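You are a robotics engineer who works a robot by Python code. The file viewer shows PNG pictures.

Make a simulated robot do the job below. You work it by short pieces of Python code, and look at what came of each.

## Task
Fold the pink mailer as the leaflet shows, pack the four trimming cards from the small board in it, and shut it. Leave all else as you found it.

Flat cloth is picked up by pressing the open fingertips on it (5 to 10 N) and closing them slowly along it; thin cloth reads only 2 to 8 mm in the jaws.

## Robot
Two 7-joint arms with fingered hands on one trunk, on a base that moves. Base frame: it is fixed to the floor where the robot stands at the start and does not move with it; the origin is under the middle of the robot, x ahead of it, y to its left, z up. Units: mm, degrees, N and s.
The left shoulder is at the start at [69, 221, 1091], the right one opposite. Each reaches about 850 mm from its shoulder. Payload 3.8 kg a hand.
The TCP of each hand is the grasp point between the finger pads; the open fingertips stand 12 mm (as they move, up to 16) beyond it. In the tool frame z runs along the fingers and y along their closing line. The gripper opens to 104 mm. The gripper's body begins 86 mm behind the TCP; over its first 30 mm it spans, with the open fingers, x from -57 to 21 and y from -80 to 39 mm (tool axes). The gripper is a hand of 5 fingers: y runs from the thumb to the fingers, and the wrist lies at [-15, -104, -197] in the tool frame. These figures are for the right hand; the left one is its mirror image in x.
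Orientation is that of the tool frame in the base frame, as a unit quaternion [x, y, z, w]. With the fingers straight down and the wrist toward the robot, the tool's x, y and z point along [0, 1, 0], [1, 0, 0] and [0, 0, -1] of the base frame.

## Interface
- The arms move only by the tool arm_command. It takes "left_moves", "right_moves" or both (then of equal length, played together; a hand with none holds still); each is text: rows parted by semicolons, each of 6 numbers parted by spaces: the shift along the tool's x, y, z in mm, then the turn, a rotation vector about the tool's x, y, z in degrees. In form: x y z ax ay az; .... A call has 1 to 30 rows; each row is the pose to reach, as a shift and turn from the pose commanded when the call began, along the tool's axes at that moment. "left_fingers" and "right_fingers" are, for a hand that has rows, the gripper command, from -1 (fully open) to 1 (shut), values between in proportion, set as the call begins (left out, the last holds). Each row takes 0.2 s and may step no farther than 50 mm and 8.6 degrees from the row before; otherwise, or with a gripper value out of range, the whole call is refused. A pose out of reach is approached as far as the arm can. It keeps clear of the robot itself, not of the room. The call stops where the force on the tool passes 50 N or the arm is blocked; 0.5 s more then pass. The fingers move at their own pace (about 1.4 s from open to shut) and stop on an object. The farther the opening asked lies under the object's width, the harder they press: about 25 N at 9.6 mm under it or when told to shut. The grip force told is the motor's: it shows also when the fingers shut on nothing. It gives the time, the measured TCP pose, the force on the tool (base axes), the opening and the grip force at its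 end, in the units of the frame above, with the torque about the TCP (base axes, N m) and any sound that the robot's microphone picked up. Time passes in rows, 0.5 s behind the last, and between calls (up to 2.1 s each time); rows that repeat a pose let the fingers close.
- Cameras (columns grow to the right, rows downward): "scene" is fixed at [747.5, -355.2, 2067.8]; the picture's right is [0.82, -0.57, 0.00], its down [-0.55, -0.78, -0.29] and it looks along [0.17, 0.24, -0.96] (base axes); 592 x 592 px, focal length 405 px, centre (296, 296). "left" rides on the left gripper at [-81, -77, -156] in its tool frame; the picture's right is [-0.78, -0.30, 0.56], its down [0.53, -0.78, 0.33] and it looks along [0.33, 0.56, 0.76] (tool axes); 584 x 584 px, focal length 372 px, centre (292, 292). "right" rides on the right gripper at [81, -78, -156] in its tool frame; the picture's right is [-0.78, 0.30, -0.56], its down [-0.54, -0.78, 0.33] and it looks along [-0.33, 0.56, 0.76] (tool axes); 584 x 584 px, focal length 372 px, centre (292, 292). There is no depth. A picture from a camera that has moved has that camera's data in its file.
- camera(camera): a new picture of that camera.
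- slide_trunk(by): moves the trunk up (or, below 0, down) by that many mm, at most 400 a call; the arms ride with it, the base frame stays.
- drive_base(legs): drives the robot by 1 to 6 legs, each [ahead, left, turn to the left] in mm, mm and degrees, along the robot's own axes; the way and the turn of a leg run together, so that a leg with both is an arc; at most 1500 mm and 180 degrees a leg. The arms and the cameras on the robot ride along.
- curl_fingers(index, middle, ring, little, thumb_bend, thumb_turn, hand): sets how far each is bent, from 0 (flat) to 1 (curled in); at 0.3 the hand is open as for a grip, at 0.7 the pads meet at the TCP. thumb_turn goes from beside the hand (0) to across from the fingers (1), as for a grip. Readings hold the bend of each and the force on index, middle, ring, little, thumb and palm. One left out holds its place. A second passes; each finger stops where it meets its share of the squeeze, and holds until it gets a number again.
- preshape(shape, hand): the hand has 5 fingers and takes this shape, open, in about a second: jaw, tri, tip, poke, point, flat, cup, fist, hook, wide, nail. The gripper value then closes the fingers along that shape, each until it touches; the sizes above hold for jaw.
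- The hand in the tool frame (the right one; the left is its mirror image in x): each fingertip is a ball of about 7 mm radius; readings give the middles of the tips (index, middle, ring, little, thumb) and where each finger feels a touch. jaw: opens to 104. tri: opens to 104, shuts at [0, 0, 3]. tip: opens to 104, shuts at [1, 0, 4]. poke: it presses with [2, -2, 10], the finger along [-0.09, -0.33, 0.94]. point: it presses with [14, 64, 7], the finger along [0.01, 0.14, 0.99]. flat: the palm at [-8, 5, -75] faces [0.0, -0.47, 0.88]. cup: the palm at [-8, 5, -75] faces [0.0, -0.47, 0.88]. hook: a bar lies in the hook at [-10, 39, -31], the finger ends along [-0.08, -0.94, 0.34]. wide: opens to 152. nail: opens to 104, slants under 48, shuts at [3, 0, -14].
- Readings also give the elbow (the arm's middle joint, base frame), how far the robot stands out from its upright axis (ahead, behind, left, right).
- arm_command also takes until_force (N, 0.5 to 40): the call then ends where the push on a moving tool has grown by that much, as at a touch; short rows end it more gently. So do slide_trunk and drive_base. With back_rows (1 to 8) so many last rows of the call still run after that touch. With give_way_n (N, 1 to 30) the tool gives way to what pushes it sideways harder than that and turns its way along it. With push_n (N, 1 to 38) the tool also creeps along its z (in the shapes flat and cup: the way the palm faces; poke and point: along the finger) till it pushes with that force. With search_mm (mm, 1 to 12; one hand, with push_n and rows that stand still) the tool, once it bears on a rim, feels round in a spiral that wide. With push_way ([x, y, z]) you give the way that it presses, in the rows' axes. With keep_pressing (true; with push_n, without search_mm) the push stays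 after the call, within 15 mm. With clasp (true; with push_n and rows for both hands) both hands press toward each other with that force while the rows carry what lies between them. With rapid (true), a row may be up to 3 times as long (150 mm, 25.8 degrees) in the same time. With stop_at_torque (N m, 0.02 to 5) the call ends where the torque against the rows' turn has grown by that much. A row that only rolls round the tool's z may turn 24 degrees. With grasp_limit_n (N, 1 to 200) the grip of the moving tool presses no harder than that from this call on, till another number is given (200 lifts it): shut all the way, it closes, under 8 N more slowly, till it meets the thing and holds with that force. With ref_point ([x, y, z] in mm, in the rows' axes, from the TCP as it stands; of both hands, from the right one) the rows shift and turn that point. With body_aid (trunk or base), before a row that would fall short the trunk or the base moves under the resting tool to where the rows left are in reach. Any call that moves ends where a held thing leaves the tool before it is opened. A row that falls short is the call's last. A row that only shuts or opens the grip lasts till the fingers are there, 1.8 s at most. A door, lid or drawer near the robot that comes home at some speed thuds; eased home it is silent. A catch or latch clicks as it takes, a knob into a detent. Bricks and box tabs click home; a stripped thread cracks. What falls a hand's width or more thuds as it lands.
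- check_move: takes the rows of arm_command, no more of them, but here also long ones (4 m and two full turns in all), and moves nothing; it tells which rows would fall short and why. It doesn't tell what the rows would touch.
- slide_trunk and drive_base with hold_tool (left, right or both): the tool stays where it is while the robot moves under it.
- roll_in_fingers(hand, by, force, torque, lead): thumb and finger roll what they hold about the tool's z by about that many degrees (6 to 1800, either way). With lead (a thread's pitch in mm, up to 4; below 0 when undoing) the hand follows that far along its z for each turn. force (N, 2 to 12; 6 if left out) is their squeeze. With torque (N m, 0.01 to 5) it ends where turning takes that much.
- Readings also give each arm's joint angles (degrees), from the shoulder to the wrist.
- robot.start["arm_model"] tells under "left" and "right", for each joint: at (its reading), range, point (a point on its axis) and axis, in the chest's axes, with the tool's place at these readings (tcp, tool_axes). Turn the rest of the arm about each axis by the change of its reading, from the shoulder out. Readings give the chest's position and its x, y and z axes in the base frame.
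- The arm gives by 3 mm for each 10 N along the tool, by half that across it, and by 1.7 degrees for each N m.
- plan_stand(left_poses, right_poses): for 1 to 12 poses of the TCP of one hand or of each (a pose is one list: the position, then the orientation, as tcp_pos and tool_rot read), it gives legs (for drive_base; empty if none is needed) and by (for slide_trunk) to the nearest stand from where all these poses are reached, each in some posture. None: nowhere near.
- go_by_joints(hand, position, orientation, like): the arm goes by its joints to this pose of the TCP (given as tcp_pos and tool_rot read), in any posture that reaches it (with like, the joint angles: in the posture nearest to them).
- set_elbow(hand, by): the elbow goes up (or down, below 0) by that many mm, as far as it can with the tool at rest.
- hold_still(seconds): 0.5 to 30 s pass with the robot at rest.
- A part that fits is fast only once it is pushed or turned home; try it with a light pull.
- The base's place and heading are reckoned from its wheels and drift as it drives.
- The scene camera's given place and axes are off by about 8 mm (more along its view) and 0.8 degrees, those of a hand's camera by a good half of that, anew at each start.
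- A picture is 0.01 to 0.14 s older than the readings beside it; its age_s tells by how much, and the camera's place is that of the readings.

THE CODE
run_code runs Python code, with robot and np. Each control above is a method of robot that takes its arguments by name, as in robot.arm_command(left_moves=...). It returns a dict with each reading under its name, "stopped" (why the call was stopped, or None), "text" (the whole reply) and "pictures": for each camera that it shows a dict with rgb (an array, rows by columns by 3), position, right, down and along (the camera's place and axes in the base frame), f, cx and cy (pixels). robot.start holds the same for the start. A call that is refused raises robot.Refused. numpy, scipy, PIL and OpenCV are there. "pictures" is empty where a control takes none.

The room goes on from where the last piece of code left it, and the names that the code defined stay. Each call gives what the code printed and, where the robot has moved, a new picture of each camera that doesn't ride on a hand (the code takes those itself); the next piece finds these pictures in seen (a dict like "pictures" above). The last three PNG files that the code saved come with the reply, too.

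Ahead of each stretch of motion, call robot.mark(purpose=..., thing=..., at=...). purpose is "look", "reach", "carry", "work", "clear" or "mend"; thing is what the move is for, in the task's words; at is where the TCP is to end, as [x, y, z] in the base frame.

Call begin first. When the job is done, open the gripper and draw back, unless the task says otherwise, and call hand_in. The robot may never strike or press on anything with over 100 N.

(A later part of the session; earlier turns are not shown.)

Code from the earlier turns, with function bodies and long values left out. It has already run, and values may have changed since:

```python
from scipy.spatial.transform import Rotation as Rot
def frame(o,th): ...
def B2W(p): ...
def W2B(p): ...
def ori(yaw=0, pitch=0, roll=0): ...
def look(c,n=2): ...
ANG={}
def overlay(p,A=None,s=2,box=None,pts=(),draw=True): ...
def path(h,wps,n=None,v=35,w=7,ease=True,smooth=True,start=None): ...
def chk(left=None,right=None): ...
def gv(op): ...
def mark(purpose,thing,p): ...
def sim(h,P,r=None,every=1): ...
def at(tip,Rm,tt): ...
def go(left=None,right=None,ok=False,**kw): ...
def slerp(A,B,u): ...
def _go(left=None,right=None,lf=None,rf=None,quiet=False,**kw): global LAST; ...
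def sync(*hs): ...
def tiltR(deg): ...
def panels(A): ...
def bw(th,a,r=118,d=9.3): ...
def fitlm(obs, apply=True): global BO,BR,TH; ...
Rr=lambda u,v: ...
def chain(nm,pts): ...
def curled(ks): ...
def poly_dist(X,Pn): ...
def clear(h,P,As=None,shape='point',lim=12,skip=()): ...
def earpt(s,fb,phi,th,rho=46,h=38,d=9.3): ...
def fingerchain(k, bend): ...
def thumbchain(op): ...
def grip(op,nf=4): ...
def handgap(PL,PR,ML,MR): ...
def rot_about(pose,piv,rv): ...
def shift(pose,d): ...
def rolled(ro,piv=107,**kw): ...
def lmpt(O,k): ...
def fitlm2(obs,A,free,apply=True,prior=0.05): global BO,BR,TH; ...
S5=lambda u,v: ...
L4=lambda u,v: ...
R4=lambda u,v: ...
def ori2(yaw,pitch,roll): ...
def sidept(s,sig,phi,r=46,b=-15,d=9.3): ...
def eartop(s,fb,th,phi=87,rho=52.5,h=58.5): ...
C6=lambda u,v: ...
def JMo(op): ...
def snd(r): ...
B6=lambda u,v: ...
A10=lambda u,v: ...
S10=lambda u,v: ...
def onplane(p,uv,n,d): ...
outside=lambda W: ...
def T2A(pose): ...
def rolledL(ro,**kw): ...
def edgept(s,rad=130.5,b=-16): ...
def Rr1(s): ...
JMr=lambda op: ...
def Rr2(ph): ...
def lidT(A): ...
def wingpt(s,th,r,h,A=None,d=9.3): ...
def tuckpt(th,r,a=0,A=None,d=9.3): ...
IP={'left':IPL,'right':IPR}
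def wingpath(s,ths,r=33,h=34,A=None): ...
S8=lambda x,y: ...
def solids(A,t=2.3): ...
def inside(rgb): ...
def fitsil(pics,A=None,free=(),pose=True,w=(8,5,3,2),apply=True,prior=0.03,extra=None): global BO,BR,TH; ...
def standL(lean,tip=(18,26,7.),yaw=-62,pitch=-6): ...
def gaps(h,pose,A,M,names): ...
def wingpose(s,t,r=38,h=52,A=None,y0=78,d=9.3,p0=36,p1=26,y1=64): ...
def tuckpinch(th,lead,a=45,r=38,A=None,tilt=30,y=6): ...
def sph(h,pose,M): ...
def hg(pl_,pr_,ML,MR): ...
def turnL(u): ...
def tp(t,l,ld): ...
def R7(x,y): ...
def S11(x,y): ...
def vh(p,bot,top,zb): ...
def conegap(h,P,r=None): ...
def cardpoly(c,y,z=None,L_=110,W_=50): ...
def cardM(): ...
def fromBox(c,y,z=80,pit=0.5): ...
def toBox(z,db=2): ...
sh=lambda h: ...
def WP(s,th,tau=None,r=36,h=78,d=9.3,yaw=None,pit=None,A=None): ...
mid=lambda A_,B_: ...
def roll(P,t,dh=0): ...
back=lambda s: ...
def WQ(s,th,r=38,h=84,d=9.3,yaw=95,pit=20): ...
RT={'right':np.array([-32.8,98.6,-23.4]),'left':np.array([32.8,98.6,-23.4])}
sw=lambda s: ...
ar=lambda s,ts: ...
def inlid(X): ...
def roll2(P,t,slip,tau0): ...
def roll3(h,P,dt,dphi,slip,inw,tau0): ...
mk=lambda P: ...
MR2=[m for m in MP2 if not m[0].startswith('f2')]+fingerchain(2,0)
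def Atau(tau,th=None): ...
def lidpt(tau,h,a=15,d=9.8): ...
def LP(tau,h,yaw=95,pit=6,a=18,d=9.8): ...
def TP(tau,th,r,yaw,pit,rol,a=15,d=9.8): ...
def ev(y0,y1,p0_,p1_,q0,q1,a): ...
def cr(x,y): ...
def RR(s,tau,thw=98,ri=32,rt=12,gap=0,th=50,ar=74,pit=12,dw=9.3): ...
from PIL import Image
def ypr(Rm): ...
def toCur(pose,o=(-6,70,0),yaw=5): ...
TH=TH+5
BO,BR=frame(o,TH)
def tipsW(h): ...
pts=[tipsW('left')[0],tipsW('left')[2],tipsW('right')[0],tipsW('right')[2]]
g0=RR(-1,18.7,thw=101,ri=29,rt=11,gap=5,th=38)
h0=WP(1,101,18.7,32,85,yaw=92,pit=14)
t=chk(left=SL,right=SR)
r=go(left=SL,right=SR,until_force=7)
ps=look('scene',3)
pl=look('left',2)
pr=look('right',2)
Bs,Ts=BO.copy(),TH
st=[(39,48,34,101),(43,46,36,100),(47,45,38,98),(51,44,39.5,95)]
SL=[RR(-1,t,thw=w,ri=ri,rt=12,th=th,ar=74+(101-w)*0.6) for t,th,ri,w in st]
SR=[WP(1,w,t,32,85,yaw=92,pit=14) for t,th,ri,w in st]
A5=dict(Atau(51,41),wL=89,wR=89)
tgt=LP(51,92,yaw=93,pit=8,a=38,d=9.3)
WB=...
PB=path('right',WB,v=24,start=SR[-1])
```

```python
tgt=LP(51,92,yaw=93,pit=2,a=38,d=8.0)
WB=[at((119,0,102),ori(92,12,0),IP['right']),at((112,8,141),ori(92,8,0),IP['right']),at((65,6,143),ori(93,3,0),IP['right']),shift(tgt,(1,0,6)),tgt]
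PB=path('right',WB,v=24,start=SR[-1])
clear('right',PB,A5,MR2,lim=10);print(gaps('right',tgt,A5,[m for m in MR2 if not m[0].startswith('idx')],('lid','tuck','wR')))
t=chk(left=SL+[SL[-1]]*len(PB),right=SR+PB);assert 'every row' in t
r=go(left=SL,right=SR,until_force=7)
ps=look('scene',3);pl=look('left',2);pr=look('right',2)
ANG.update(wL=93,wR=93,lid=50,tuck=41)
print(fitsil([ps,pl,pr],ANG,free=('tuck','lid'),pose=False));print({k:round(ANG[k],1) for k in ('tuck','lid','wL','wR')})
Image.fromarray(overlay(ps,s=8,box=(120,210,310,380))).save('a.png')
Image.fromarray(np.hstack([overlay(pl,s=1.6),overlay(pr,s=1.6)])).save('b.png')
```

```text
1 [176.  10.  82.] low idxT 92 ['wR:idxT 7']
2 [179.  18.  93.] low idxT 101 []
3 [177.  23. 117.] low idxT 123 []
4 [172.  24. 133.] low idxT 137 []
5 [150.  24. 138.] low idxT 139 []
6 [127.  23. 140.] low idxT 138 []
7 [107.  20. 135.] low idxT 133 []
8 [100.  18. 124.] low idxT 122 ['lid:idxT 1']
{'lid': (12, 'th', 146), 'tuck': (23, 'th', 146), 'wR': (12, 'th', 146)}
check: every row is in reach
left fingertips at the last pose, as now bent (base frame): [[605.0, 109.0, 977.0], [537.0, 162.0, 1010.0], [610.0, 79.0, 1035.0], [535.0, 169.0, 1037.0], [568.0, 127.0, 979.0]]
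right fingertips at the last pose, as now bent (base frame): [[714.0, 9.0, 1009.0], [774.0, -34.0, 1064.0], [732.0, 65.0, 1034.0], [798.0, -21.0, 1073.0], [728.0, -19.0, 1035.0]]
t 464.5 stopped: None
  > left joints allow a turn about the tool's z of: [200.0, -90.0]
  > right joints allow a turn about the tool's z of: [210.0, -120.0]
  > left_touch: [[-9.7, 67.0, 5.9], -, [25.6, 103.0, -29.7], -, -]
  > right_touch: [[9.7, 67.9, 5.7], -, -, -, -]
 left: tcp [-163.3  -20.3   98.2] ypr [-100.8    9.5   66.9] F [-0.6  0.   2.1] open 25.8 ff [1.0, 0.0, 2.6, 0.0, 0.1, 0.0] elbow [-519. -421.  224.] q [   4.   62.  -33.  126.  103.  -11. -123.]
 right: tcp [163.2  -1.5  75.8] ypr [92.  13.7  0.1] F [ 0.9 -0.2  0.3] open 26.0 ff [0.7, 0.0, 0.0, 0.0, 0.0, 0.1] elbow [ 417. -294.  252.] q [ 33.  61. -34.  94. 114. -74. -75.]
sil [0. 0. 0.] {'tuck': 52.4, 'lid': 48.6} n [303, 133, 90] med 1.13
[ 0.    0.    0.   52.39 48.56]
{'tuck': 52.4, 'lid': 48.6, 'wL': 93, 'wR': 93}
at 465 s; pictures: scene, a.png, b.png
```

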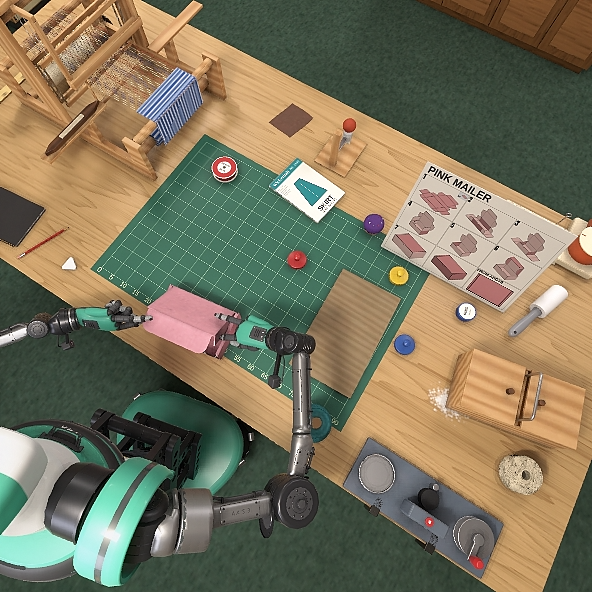

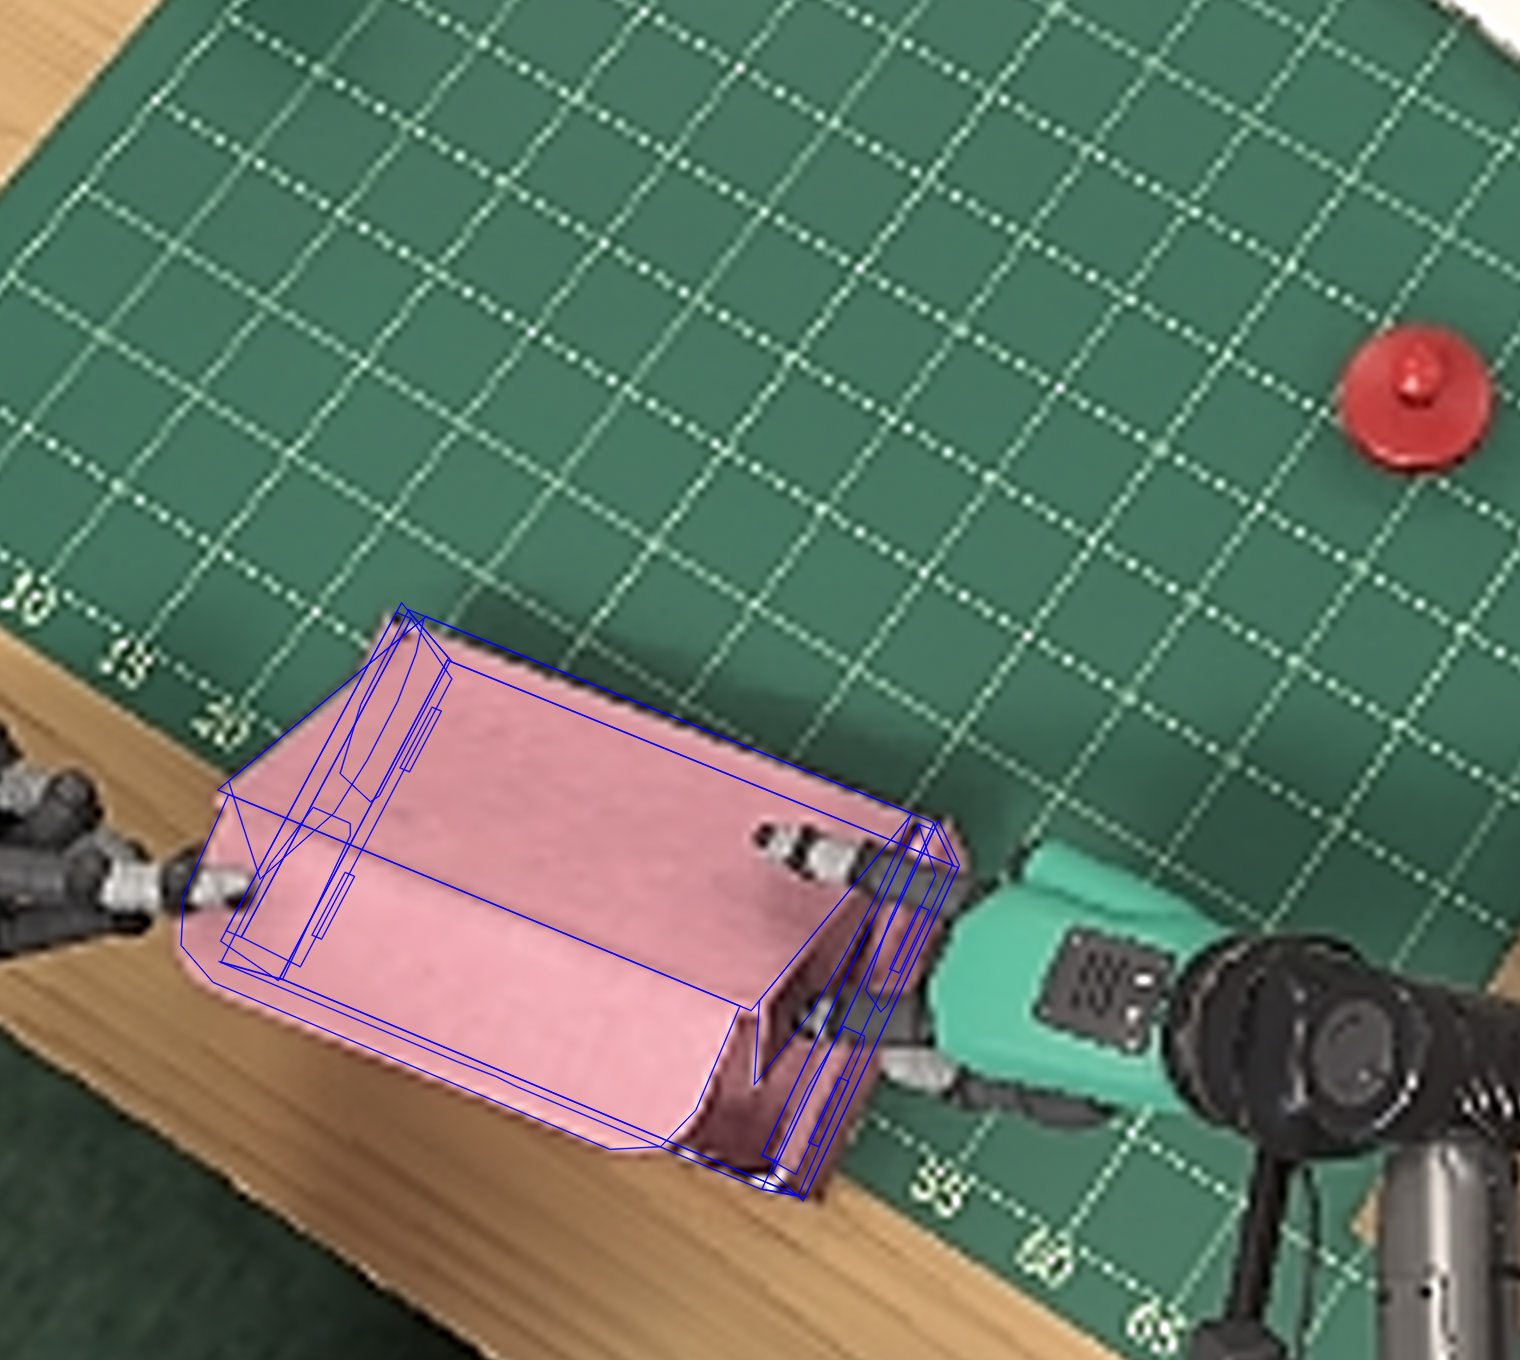

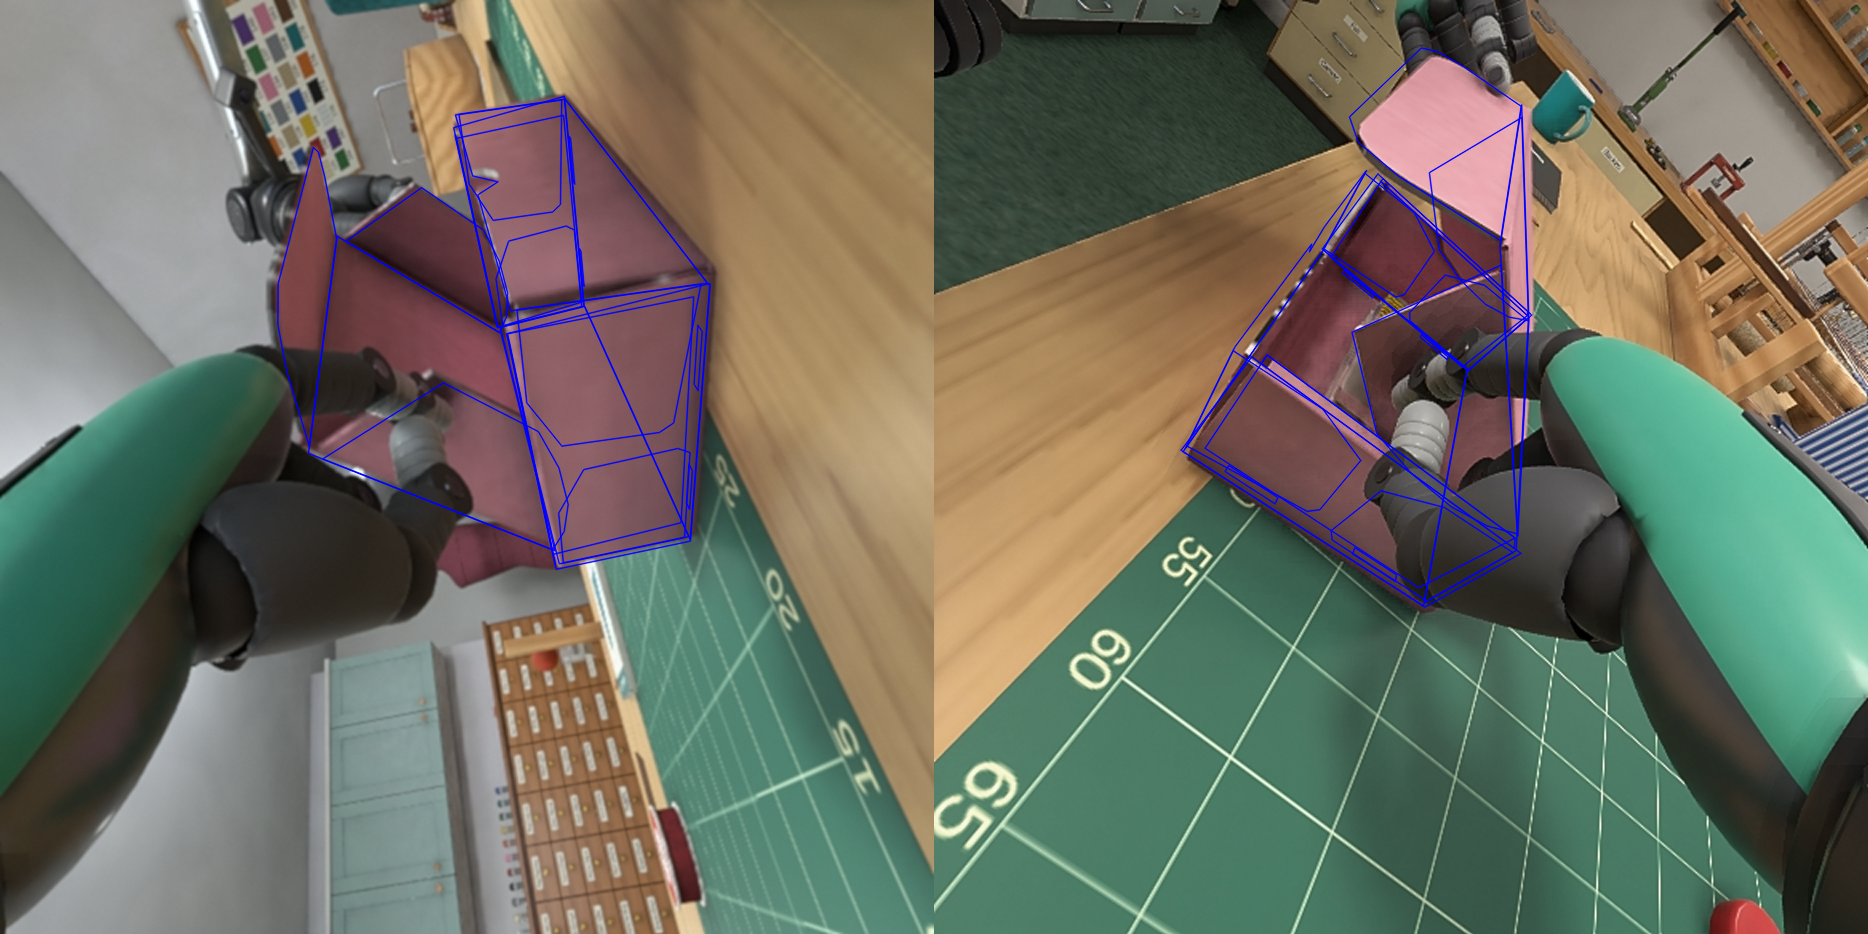

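```python
print(fitsil([ps,pl,pr],ANG,free=('tuck','lid','back'),pose=True));print({k:round(ANG[k],1) for k in ('tuck','lid','wL','wR','back')},BO,TH)
for h in ('left','right'):
    p,Rm=(W2B(r[h+'_tcp_pos']),BR.T@Rot.from_quat(r[h+'_tool_rot']).as_matrix());T=np.array(r[h+'_fingertips']);print(h,T[0],T[2],'idx',inlid(p+Rm@T[0]),'ring',inlid(p+Rm@T[2]))
ps=look('scene',8)
Image.fromarray(np.hstack([overlay(ps,s=8,box=(135,275,250,370)),overlay(ps,s=8,box=(135,275,250,370),draw=False)])).save('a.png')
Image.fromarray(np.hstack([overlay(pl,s=3,box=(160,50,460,380)),overlay(pl,s=3,box=(160,50,460,380),draw=False)])).save('b.png')
Image.fromarray(np.hstack([overlay(pr,s=3,box=(140,10,410,390)),overlay(pr,s=3,box=(140,10,410,390),draw=False)])).save('c.png')
```

```text
sil [ 2.4 -0.6  1.9] {'tuck': 59.6, 'lid': 40.9, 'back': 94.2} n [306, 146, 84] med 0.54
[ 2.43 -0.63  1.94 59.55 40.94 94.16]
{'tuck': 59.6, 'lid': 40.9, 'wL': 93, 'wR': 93, 'back': 94.2} [692.31  38.53 882.4 ] 34.248095786603834
left [-14.2  60.8  -0.3] [ 28.9 104.  -31.7] idx [-107.    91.3   44.2] ring [-76.4 146.   16.4]
right [13.6 61.3  0.1] [-33.2  96.9 -23.7] idx [101.1  78.1  38.4] ring [ 72.1  67.2 -16.9]
at 466 s; pictures: a.png, b.png, c.png
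```

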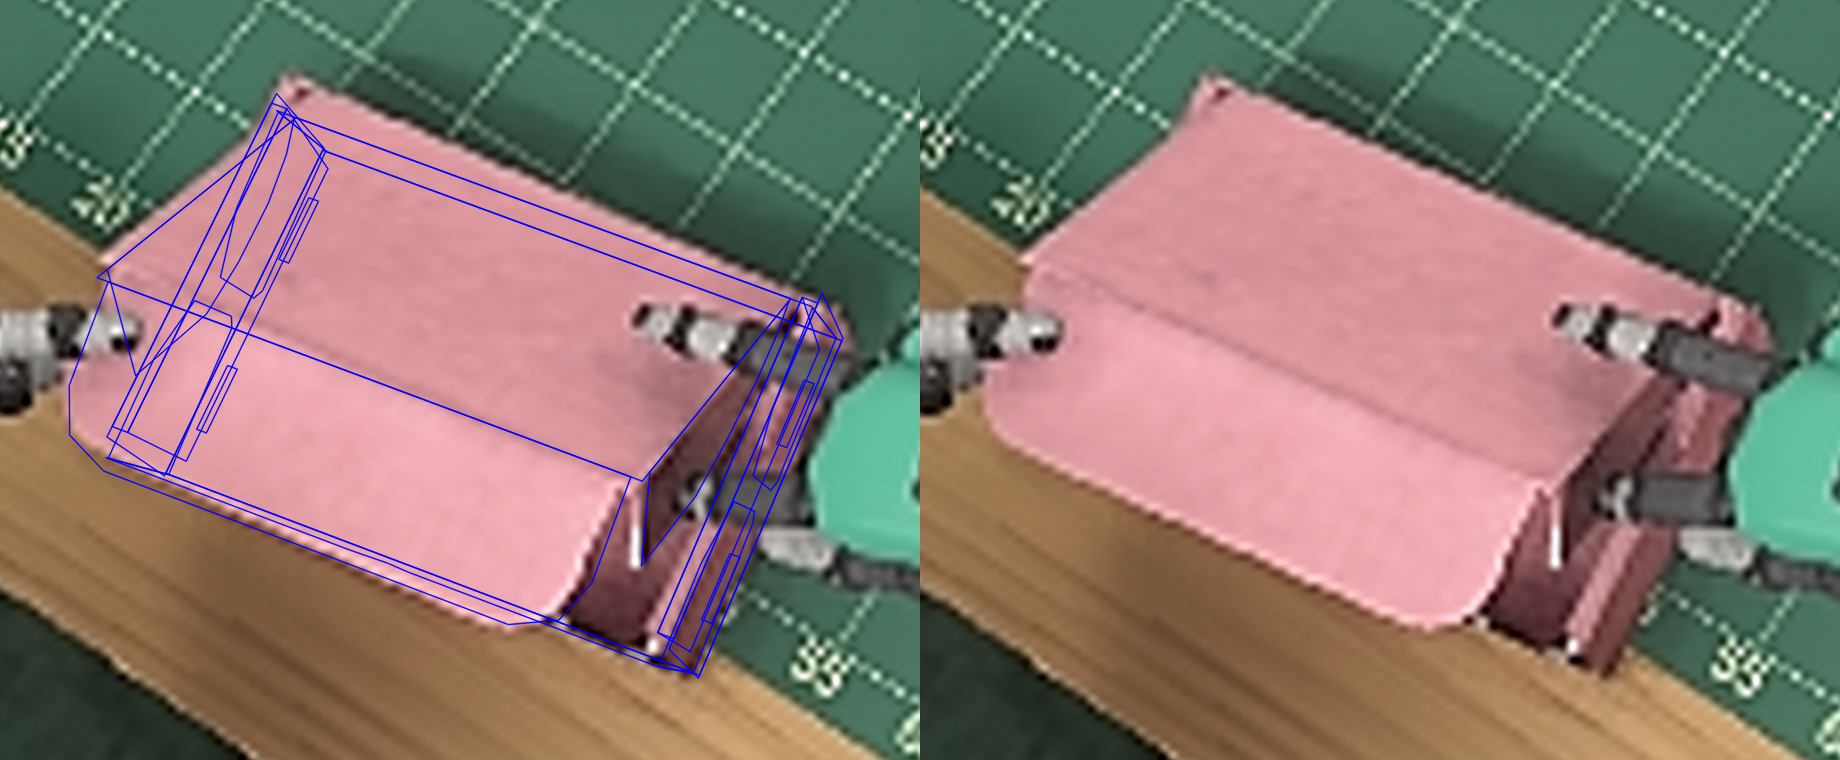

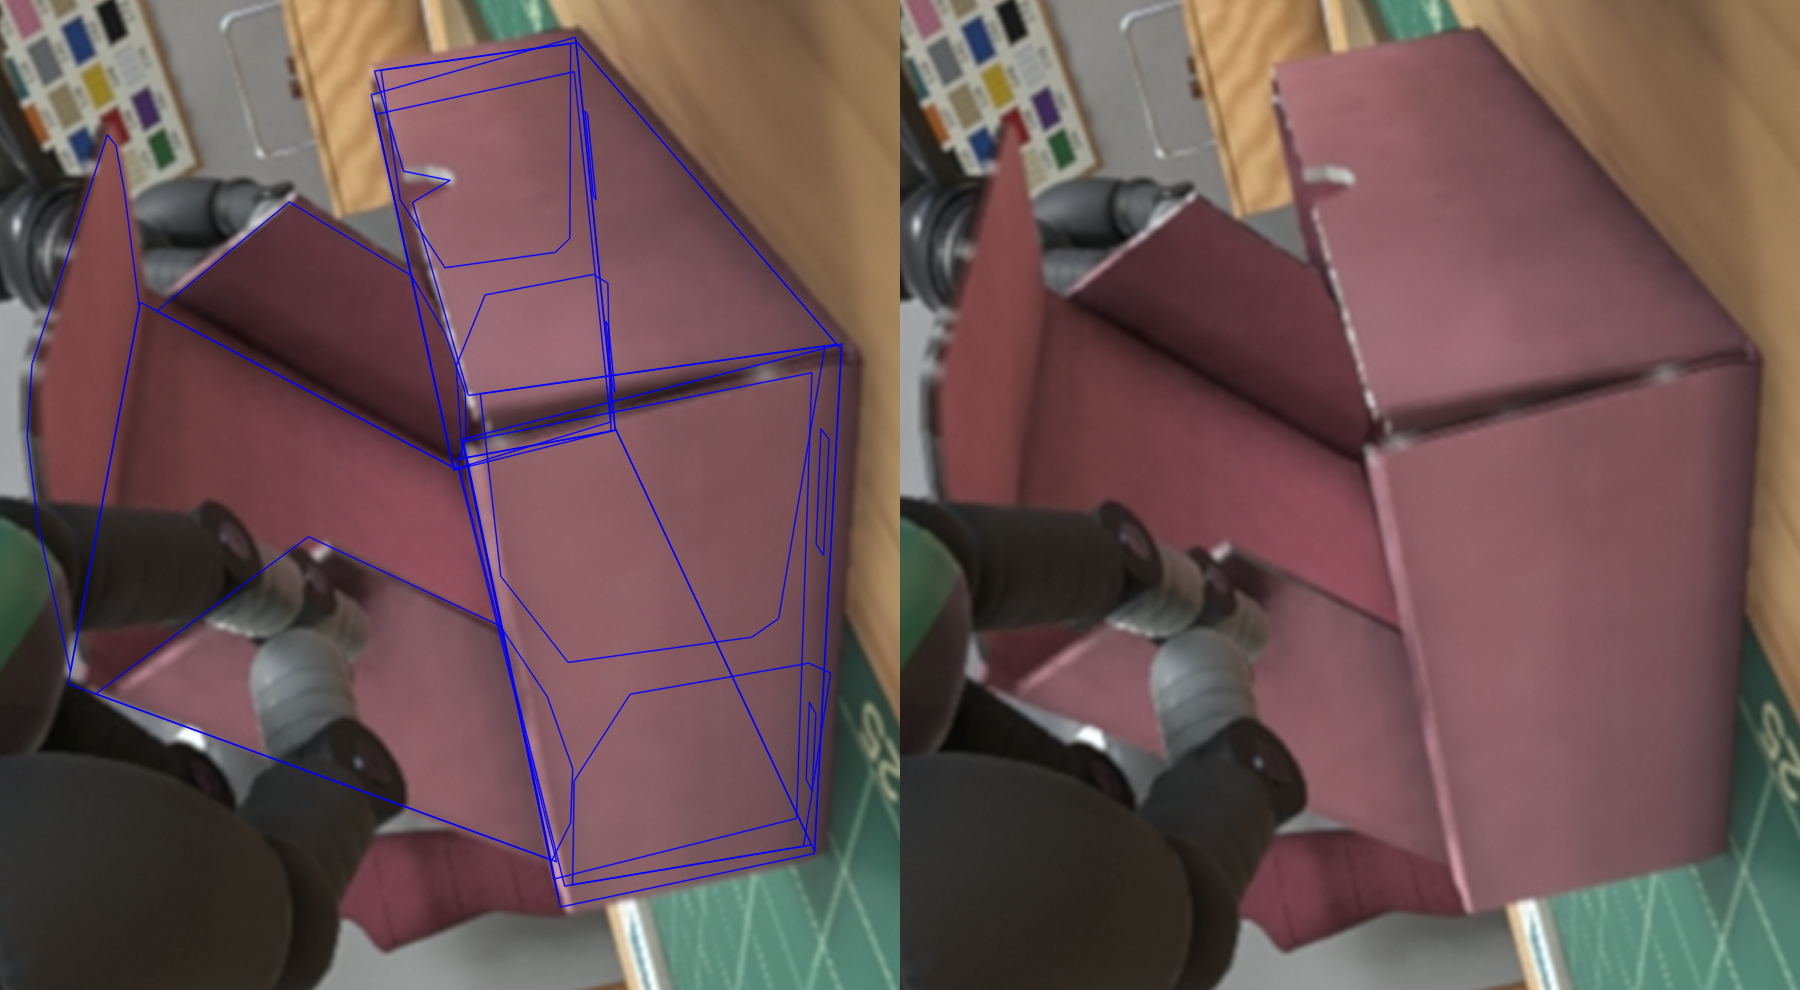

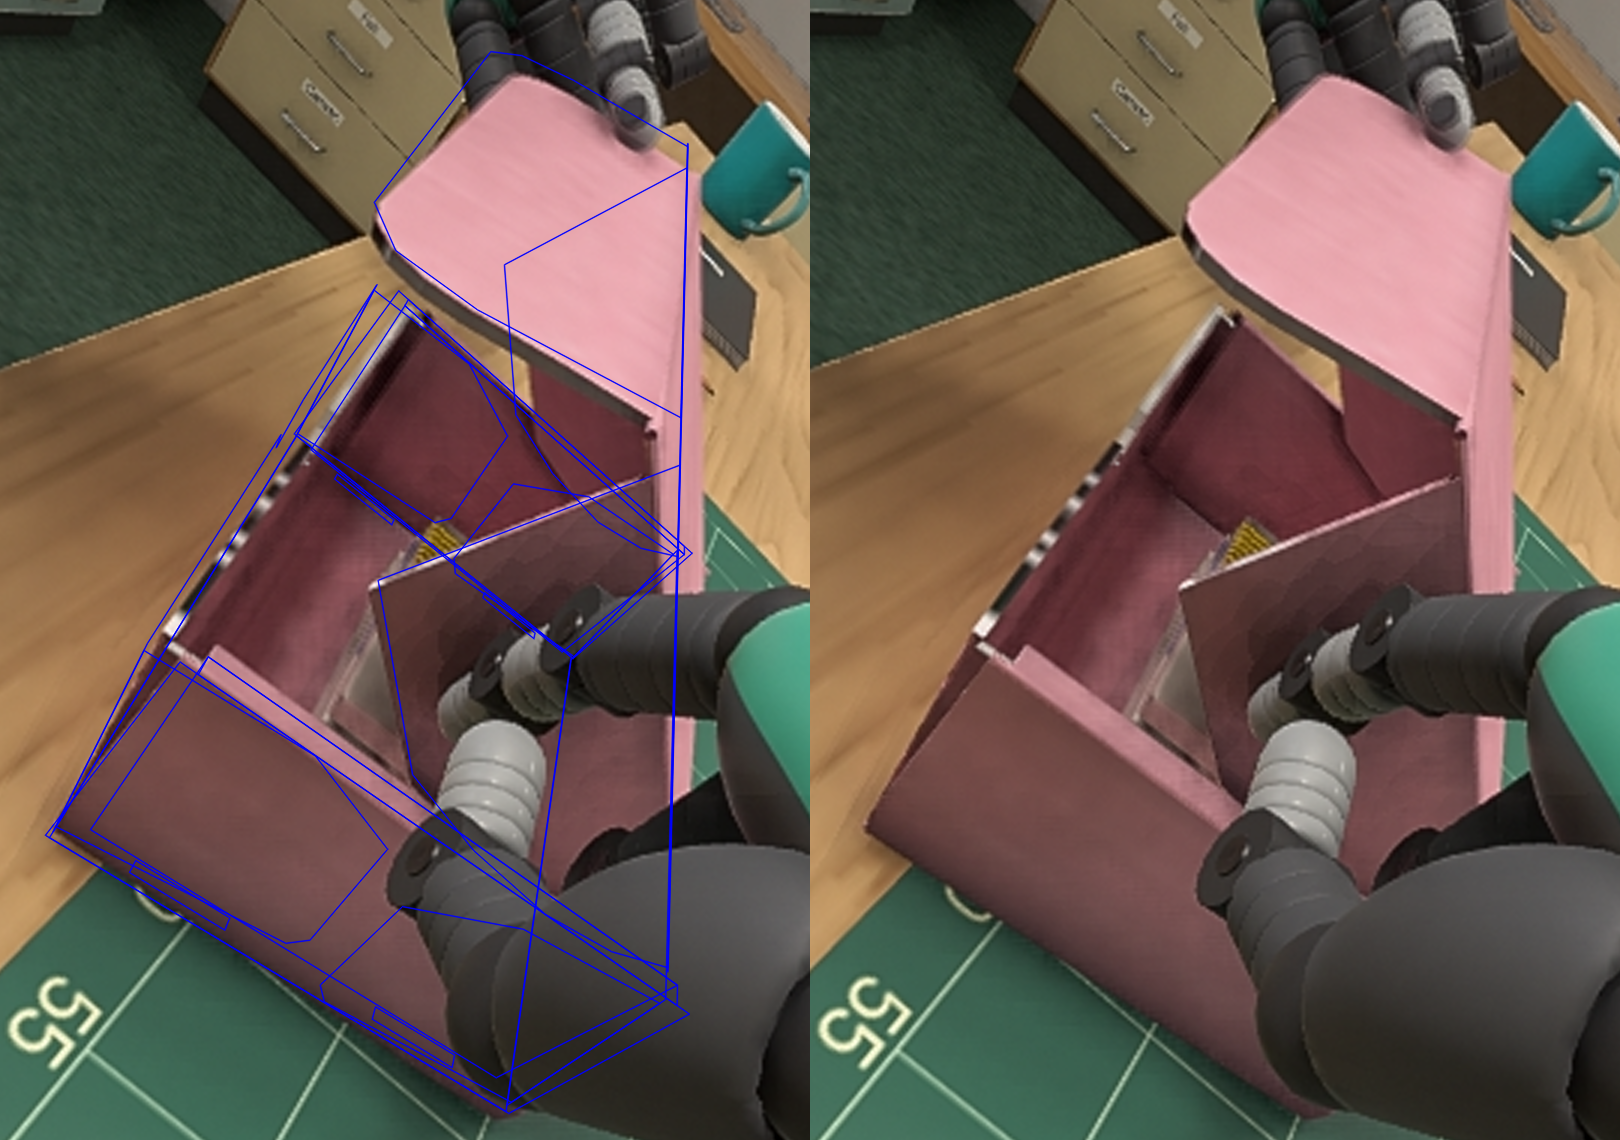

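```python
BO,BR=frame(Bs,Ts);TH=Ts
ANG.update(back=91,lid=47.5,tuck=52,front=85)
print(fitsil([ps,pl,pr],ANG,free=('tuck','lid'),pose=True,w=(4,3,2)));print({k:round(ANG[k],1) for k in ('tuck','lid','wL','wR','back')},BO,TH)
for h in ('left','right'):
    p,Rm=(W2B(r[h+'_tcp_pos']),BR.T@Rot.from_quat(r[h+'_tool_rot']).as_matrix());T=np.array(r[h+'_fingertips']);print(h,'idx',inlid(p+Rm@T[0]),'ring',inlid(p+Rm@T[2]),r[h+'_bend'])
Image.fromarray(overlay(ps,s=8,box=(135,275,250,370))).save('a.png')
Image.fromarray(np.hstack([overlay(pl,s=2.5,box=(160,10,460,390)),overlay(pr,s=2.5,box=(140,10,410,390))])).save('b.png')
def LQ(tau,h,a=50,yaw=93,pit=10,rol=6,d=8.5): return at(lidpt(tau,h,a,d),ori(yaw,pit,rol),IP['right'])
NI=[m for m in MR2 if not m[0].startswith('idx')]
for pit,rol,a in ((10,6,50),(10,0,55),(12,12,50),(14,6,60)):
    print(pit,rol,a,[gaps('right',LQ(t,82,a,93,pit,rol),dict(Atau(t,60),wR=89),NI,('lid','wR','tR')) for t in (50,70)])
```

```text
sil [ 1.1  1.6 -0.4] {'tuck': 63.1, 'lid': 46.7} n [296, 126, 113] med 0.45
[ 1.11  1.6  -0.36 63.06 46.7 ]
{'tuck': 63.1, 'lid': 46.7, 'wL': 93, 'wR': 93, 'back': 91} [693.49  40.83 882.4 ] 31.947998974193368
left idx [-104.3  100.4   46.8] ring [-72.9 153.   15.7] [0.3, 1.0, 0.0, 1.0, 0.99, 0.87]
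right idx [103.1  80.9  36. ] ring [ 72.3  68.4 -18. ] [0.3, 1.0, 0.0, 1.0, 0.98, 0.87]
10 6 50 [{'lid': (12, 'th', 137), 'wR': (12, 'th', 137), 'tR': (59, 'th', 133)}, {'lid': (13, 'th', 110), 'wR': (13, 'th', 110), 'tR': (36, 'th', 110)}]
10 0 55 [{'lid': (12, 'th', 136), 'wR': (12, 'th', 136), 'tR': (59, 'th', 133)}, {'lid': (14, 'th', 113), 'wR': (14, 'th', 113), 'tR': (36, 'th', 110)}]
12 12 50 [{'lid': (12, 'th', 135), 'wR': (12, 'th', 135), 'tR': (57, 'th', 131)}, {'lid': (13, 'th', 108), 'wR': (13, 'th', 108), 'tR': (34, 'th', 108)}]
14 6 60 [{'lid': (13, 'th', 137), 'wR': (13, 'th', 137), 'tR': (56, 'th', 129)}, {'lid': (15, 'th', 110), 'wR': (15, 'th', 110), 'tR': (34, 'th', 106)}]
at 466 s; pictures: a.png, b.png
```

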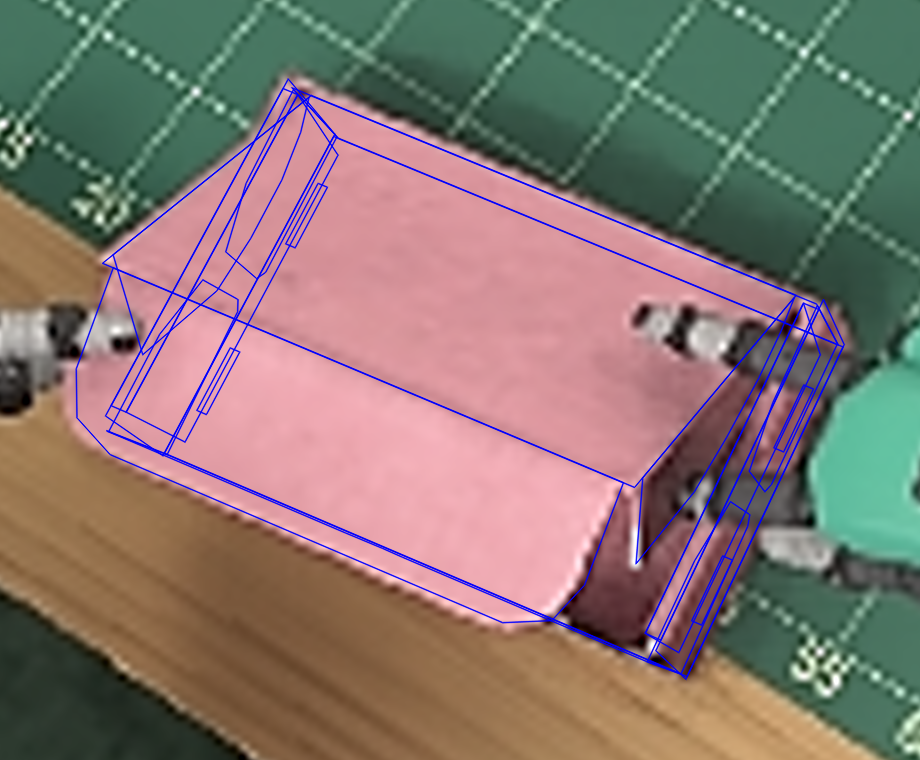

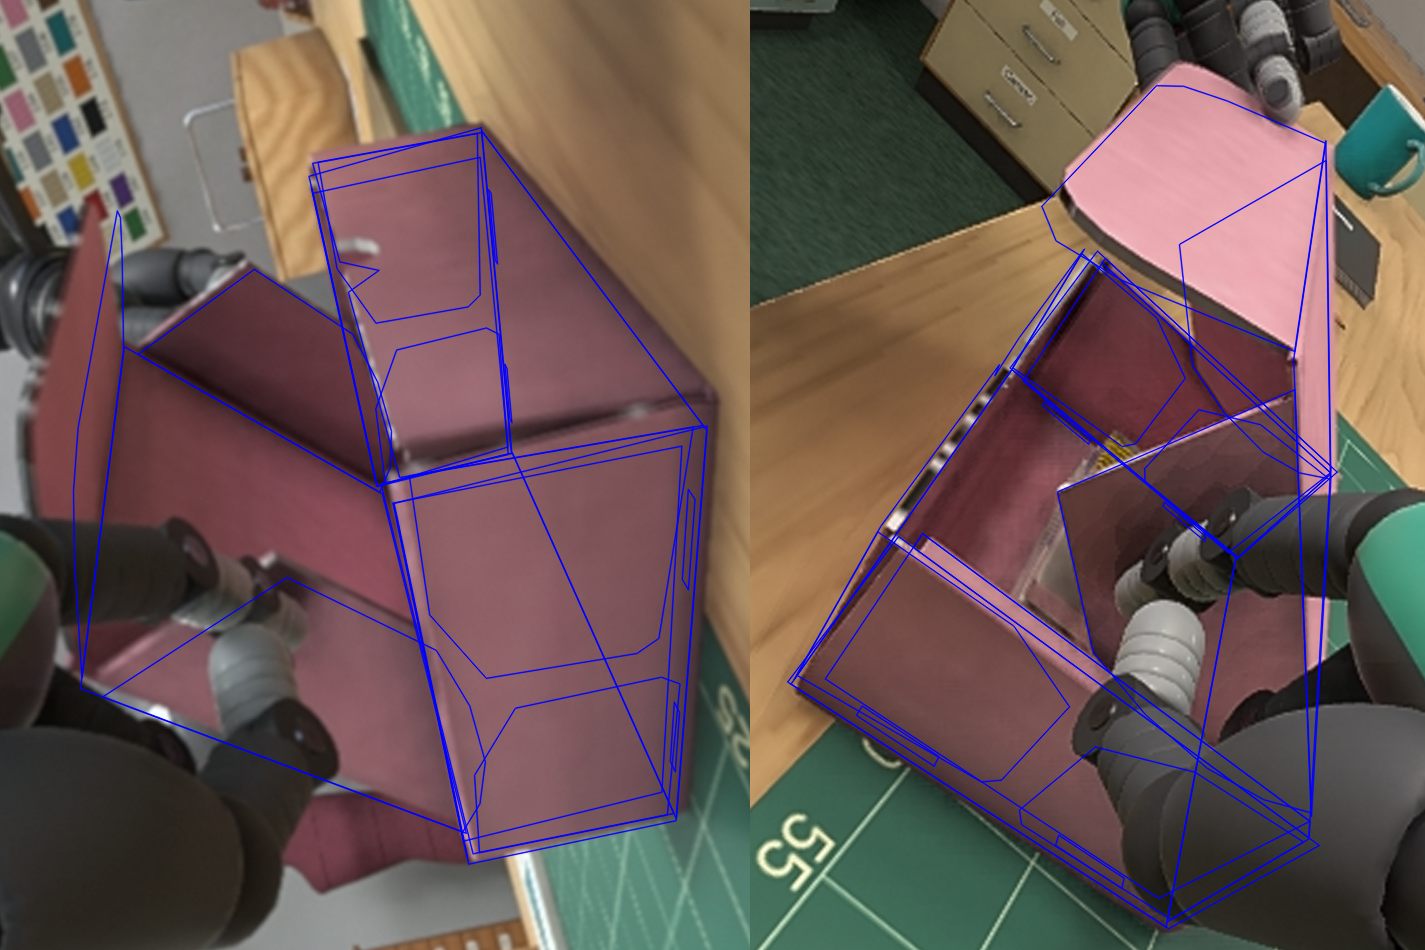

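```python
BO,BR=frame(Bs,Ts);TH=Ts;BO=B2W(np.array([1.5,0,0]));ANG.update(back=91,lid=47.5,tuck=51,front=85,wL=93,wR=90)
WB=[at((119,3,102),ori(92,13,1),IP['right']),at((112,13,135),ori(92,12,3),IP['right']),at((70,15,137),ori(93,10,6),IP['right']),LQ(45,81)]
PB=path('right',WB,v=24)
PC=[LQ(t,h) for t,h in ((48,81.5),(51,82),(54,82.5))]
clear('right',PB,ANG,MR2,lim=10)
t=chk(right=PB+PC);assert 'every row' in t
mark('work','lid of the pink mailer',PC[-1][0])
r=go(right=PB+PC[:1])
r=go(right=PC[1:],until_force=7)
ps=look('scene',4);pl=look('left',2);pr=look('right',2)
ANG.update(lid=53,tuck=42,wL=92,wR=89)
print(r['left_fingertips'][2],r['right_fingertips'][0])
Image.fromarray(overlay(ps,s=8,box=(120,260,270,380))).save('a.png')
Image.fromarray(np.hstack([overlay(pl,s=1.6),overlay(pr,s=1.6)])).save('b.png')
```

```text
1 [174.  10.  80.] low idxT 91 ['wR:idxT 6']
2 [179.  21.  90.] low idxT 100 []
3 [176.  27. 113.] low idxT 123 []
4 [166.  30. 123.] low idxT 132 []
5 [142.  32. 124.] low idxT 133 []
6 [124.  32. 123.] low idxT 131 []
7 [110.  32. 113.] low idxT 121 ['lid:idxT 7']
check: every row is in reach
right fingertips at the last pose, as now bent (base frame): [[724.0, -1.0, 1000.0], [793.0, -46.0, 1042.0], [746.0, 54.0, 1025.0], [818.0, -33.0, 1048.0], [743.0, -29.0, 1022.0]]
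t 467.7 stopped: None
  > right joints allow a turn about the tool's z of: [220.0, -110.0]
  > left_touch: [-, -, [29.7, 95.9, -21.5], -, -]
  > right_touch: [[17.5, 68.6, 5.5], -, -, -, -]
 right: tcp [111.2  30.  112.3] ypr [92.8 10.2  6.3] F [1.  0.4 1.1] open 27.0 ff [1.3, 0.0, 0.0, 0.1, 0.1, 0.0] elbow [ 368. -228.  245.] q [ 49.  48. -41.  86. 106. -84. -63.]
t 468.6 stopped: None
  > right joints allow a turn about the tool's z of: [220.0, -120.0]
  > left_touch: [-, -, [30.0, 100.0, -25.8], -, -]
  > right_touch: [[18.1, 69.0, 4.9], -, -, -, -]
 right: tcp [110.9  21.4 105.9] ypr [93.  10.2  6.3] F [-0.6 -0.1  0.7] open 27.3 ff [1.2, 0.0, 0.0, 0.0, 0.0, 0.1] elbow [ 373. -236.  243.] q [ 47.  49. -41.  88. 106. -83. -63.]
[35.2, 100.7, -28.2] [14.7, 63.4, -0.9]
at 469 s; pictures: scene, a.png, b.png
```

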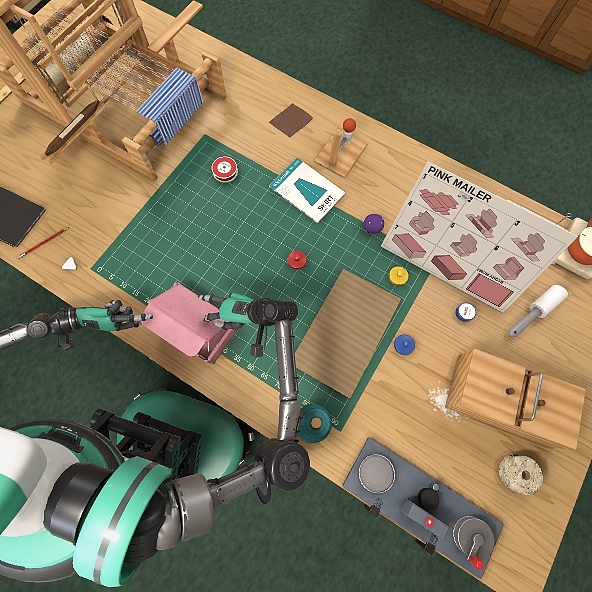

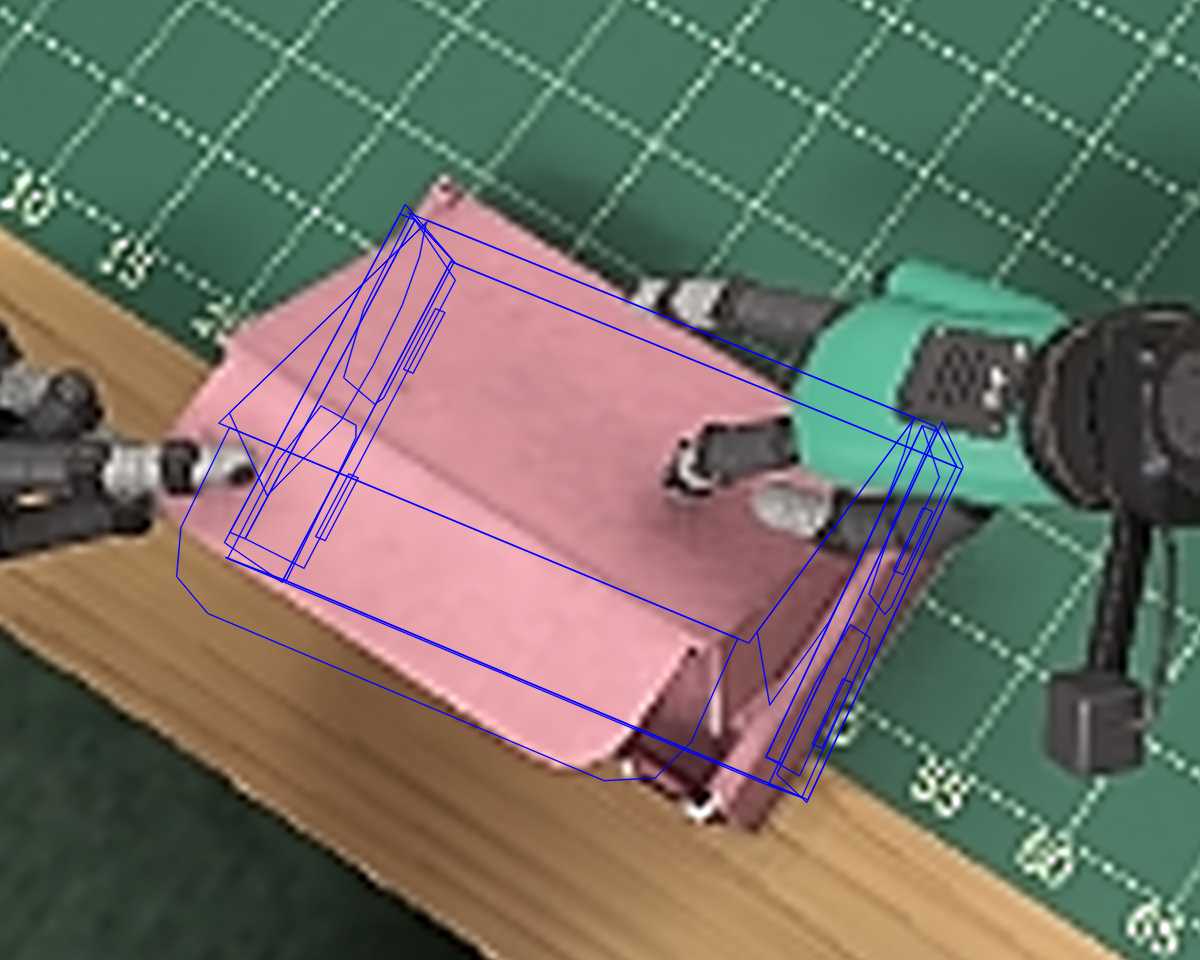

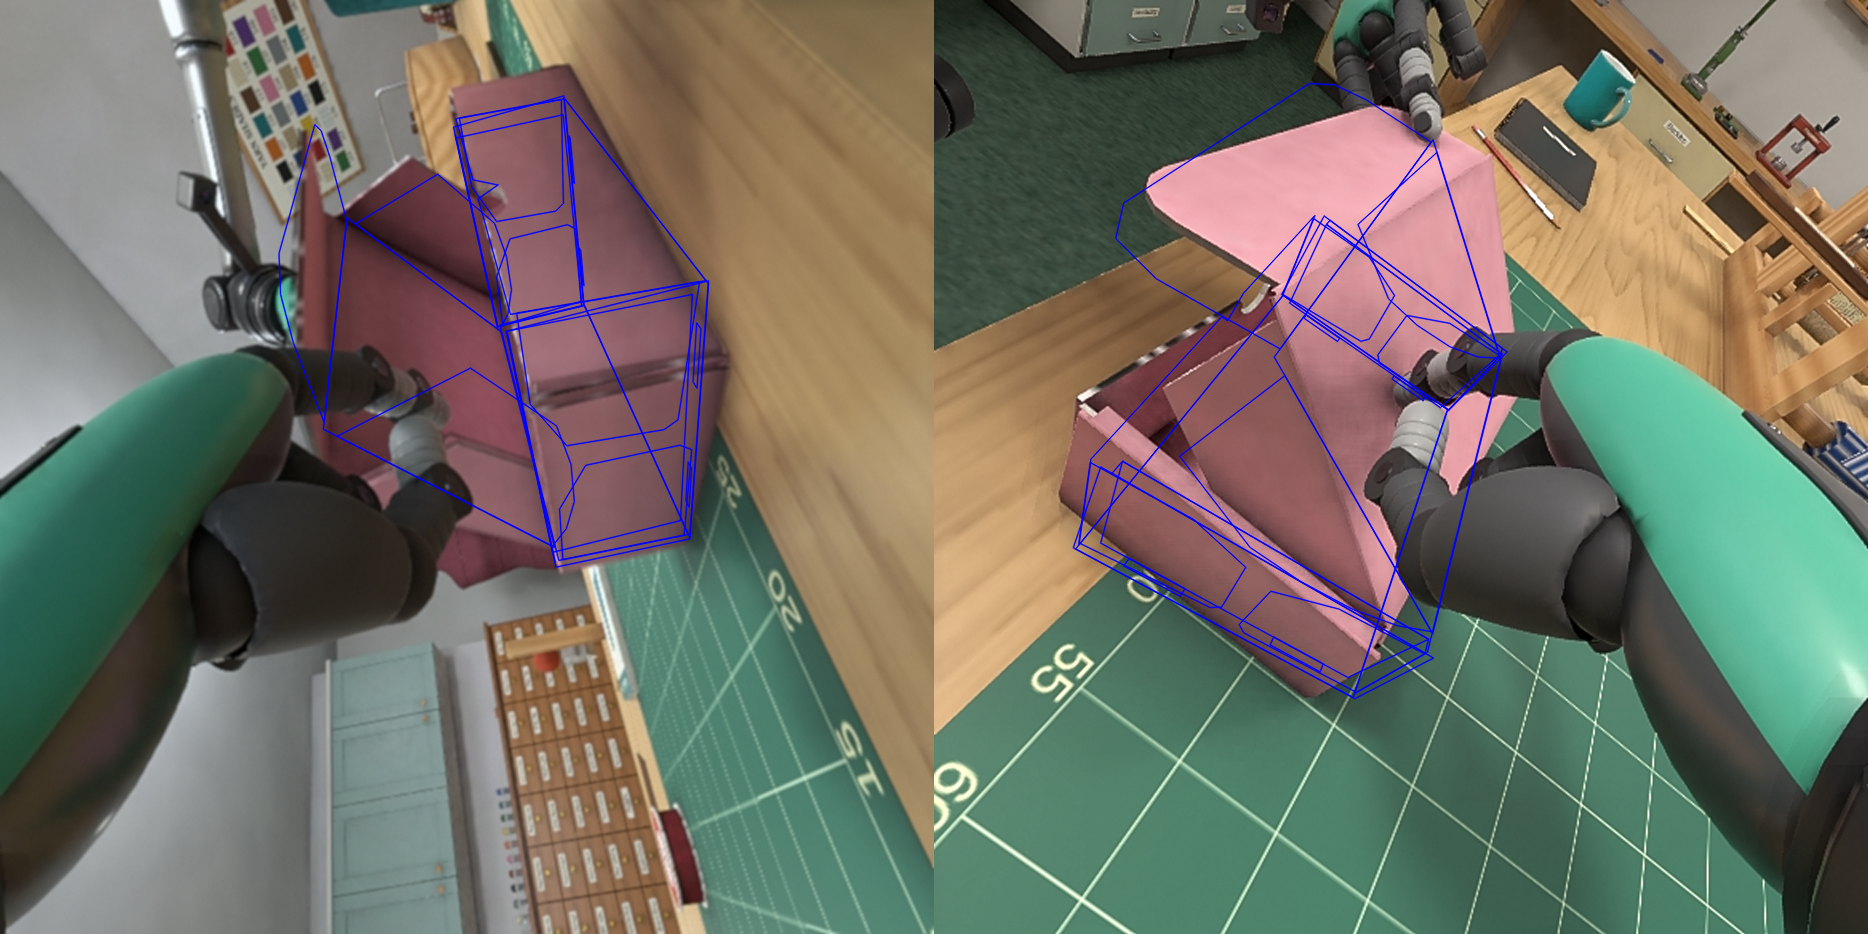

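```python
print(r['left_finger forces'],r['left_wrist_force'],r['right_finger forces'])
Bo,To=BO.copy(),TH
o=B2W(np.array([-2.,-2,0]));TH=TH-10;BO,BR=frame(o,TH);ANG.update(back=90,lid=46,tuck=52,wL=89,wR=89)
print(fitsil([ps,pl,pr],ANG,free=('tuck','lid'),pose=True));print({k:round(ANG[k],1) for k in ('tuck','lid','wL','wR','back')},BO,TH)
def tipsrep():
  for h in ('left','right'):
    p,Rm=(W2B(r[h+'_tcp_pos']),BR.T@Rot.from_quat(r[h+'_tool_rot']).as_matrix());T=np.array(r[h+'_fingertips']);print(h,ypr(Rm),'idx',(p+Rm@T[0]).round(),inlid(p+Rm@T[0]),'ring',(p+Rm@T[2]).round(),inlid(p+Rm@T[2]))
tipsrep()
Image.fromarray(overlay(ps,s=8,box=(120,260,270,380))).save('a.png')
Image.fromarray(np.hstack([overlay(pl,s=2.5,box=(150,10,480,390)),overlay(pr,s=2.5,box=(60,30,410,440))[:950]])).save('b.png')
```

```text
[0.0, 0.0, 1.2, 0.0, 0.1, 0.0] [-0.7, -0.5, 1.4] [1.2, 0.0, 0.0, 0.0, 0.0, 0.1]
sil [-1.3  1.7  0.8] {'tuck': 56.4, 'lid': 49.2} n [234, 138, 105] med 0.54
[-1.27  1.67  0.78 56.39 49.15]
{'tuck': 56.4, 'lid': 49.2, 'wL': 89, 'wR': 89, 'back': 90} [690.64  42.08 882.4 ] 23.080517519670686
left [-91.5   9.4  67. ] idx [-93. -53.  96.] [-93.4 112.5  53. ] ring [-65. -60. 158.] [-64.5 158.5  11.2]
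right [102.2  10.2   6.3] idx [ 51.  12. 120.] [51.4 78.8 -7.4] ring [ 12.  55. 143.] [ 11.6  61.6 -52.7]
at 469 s; pictures: a.png, b.png
```

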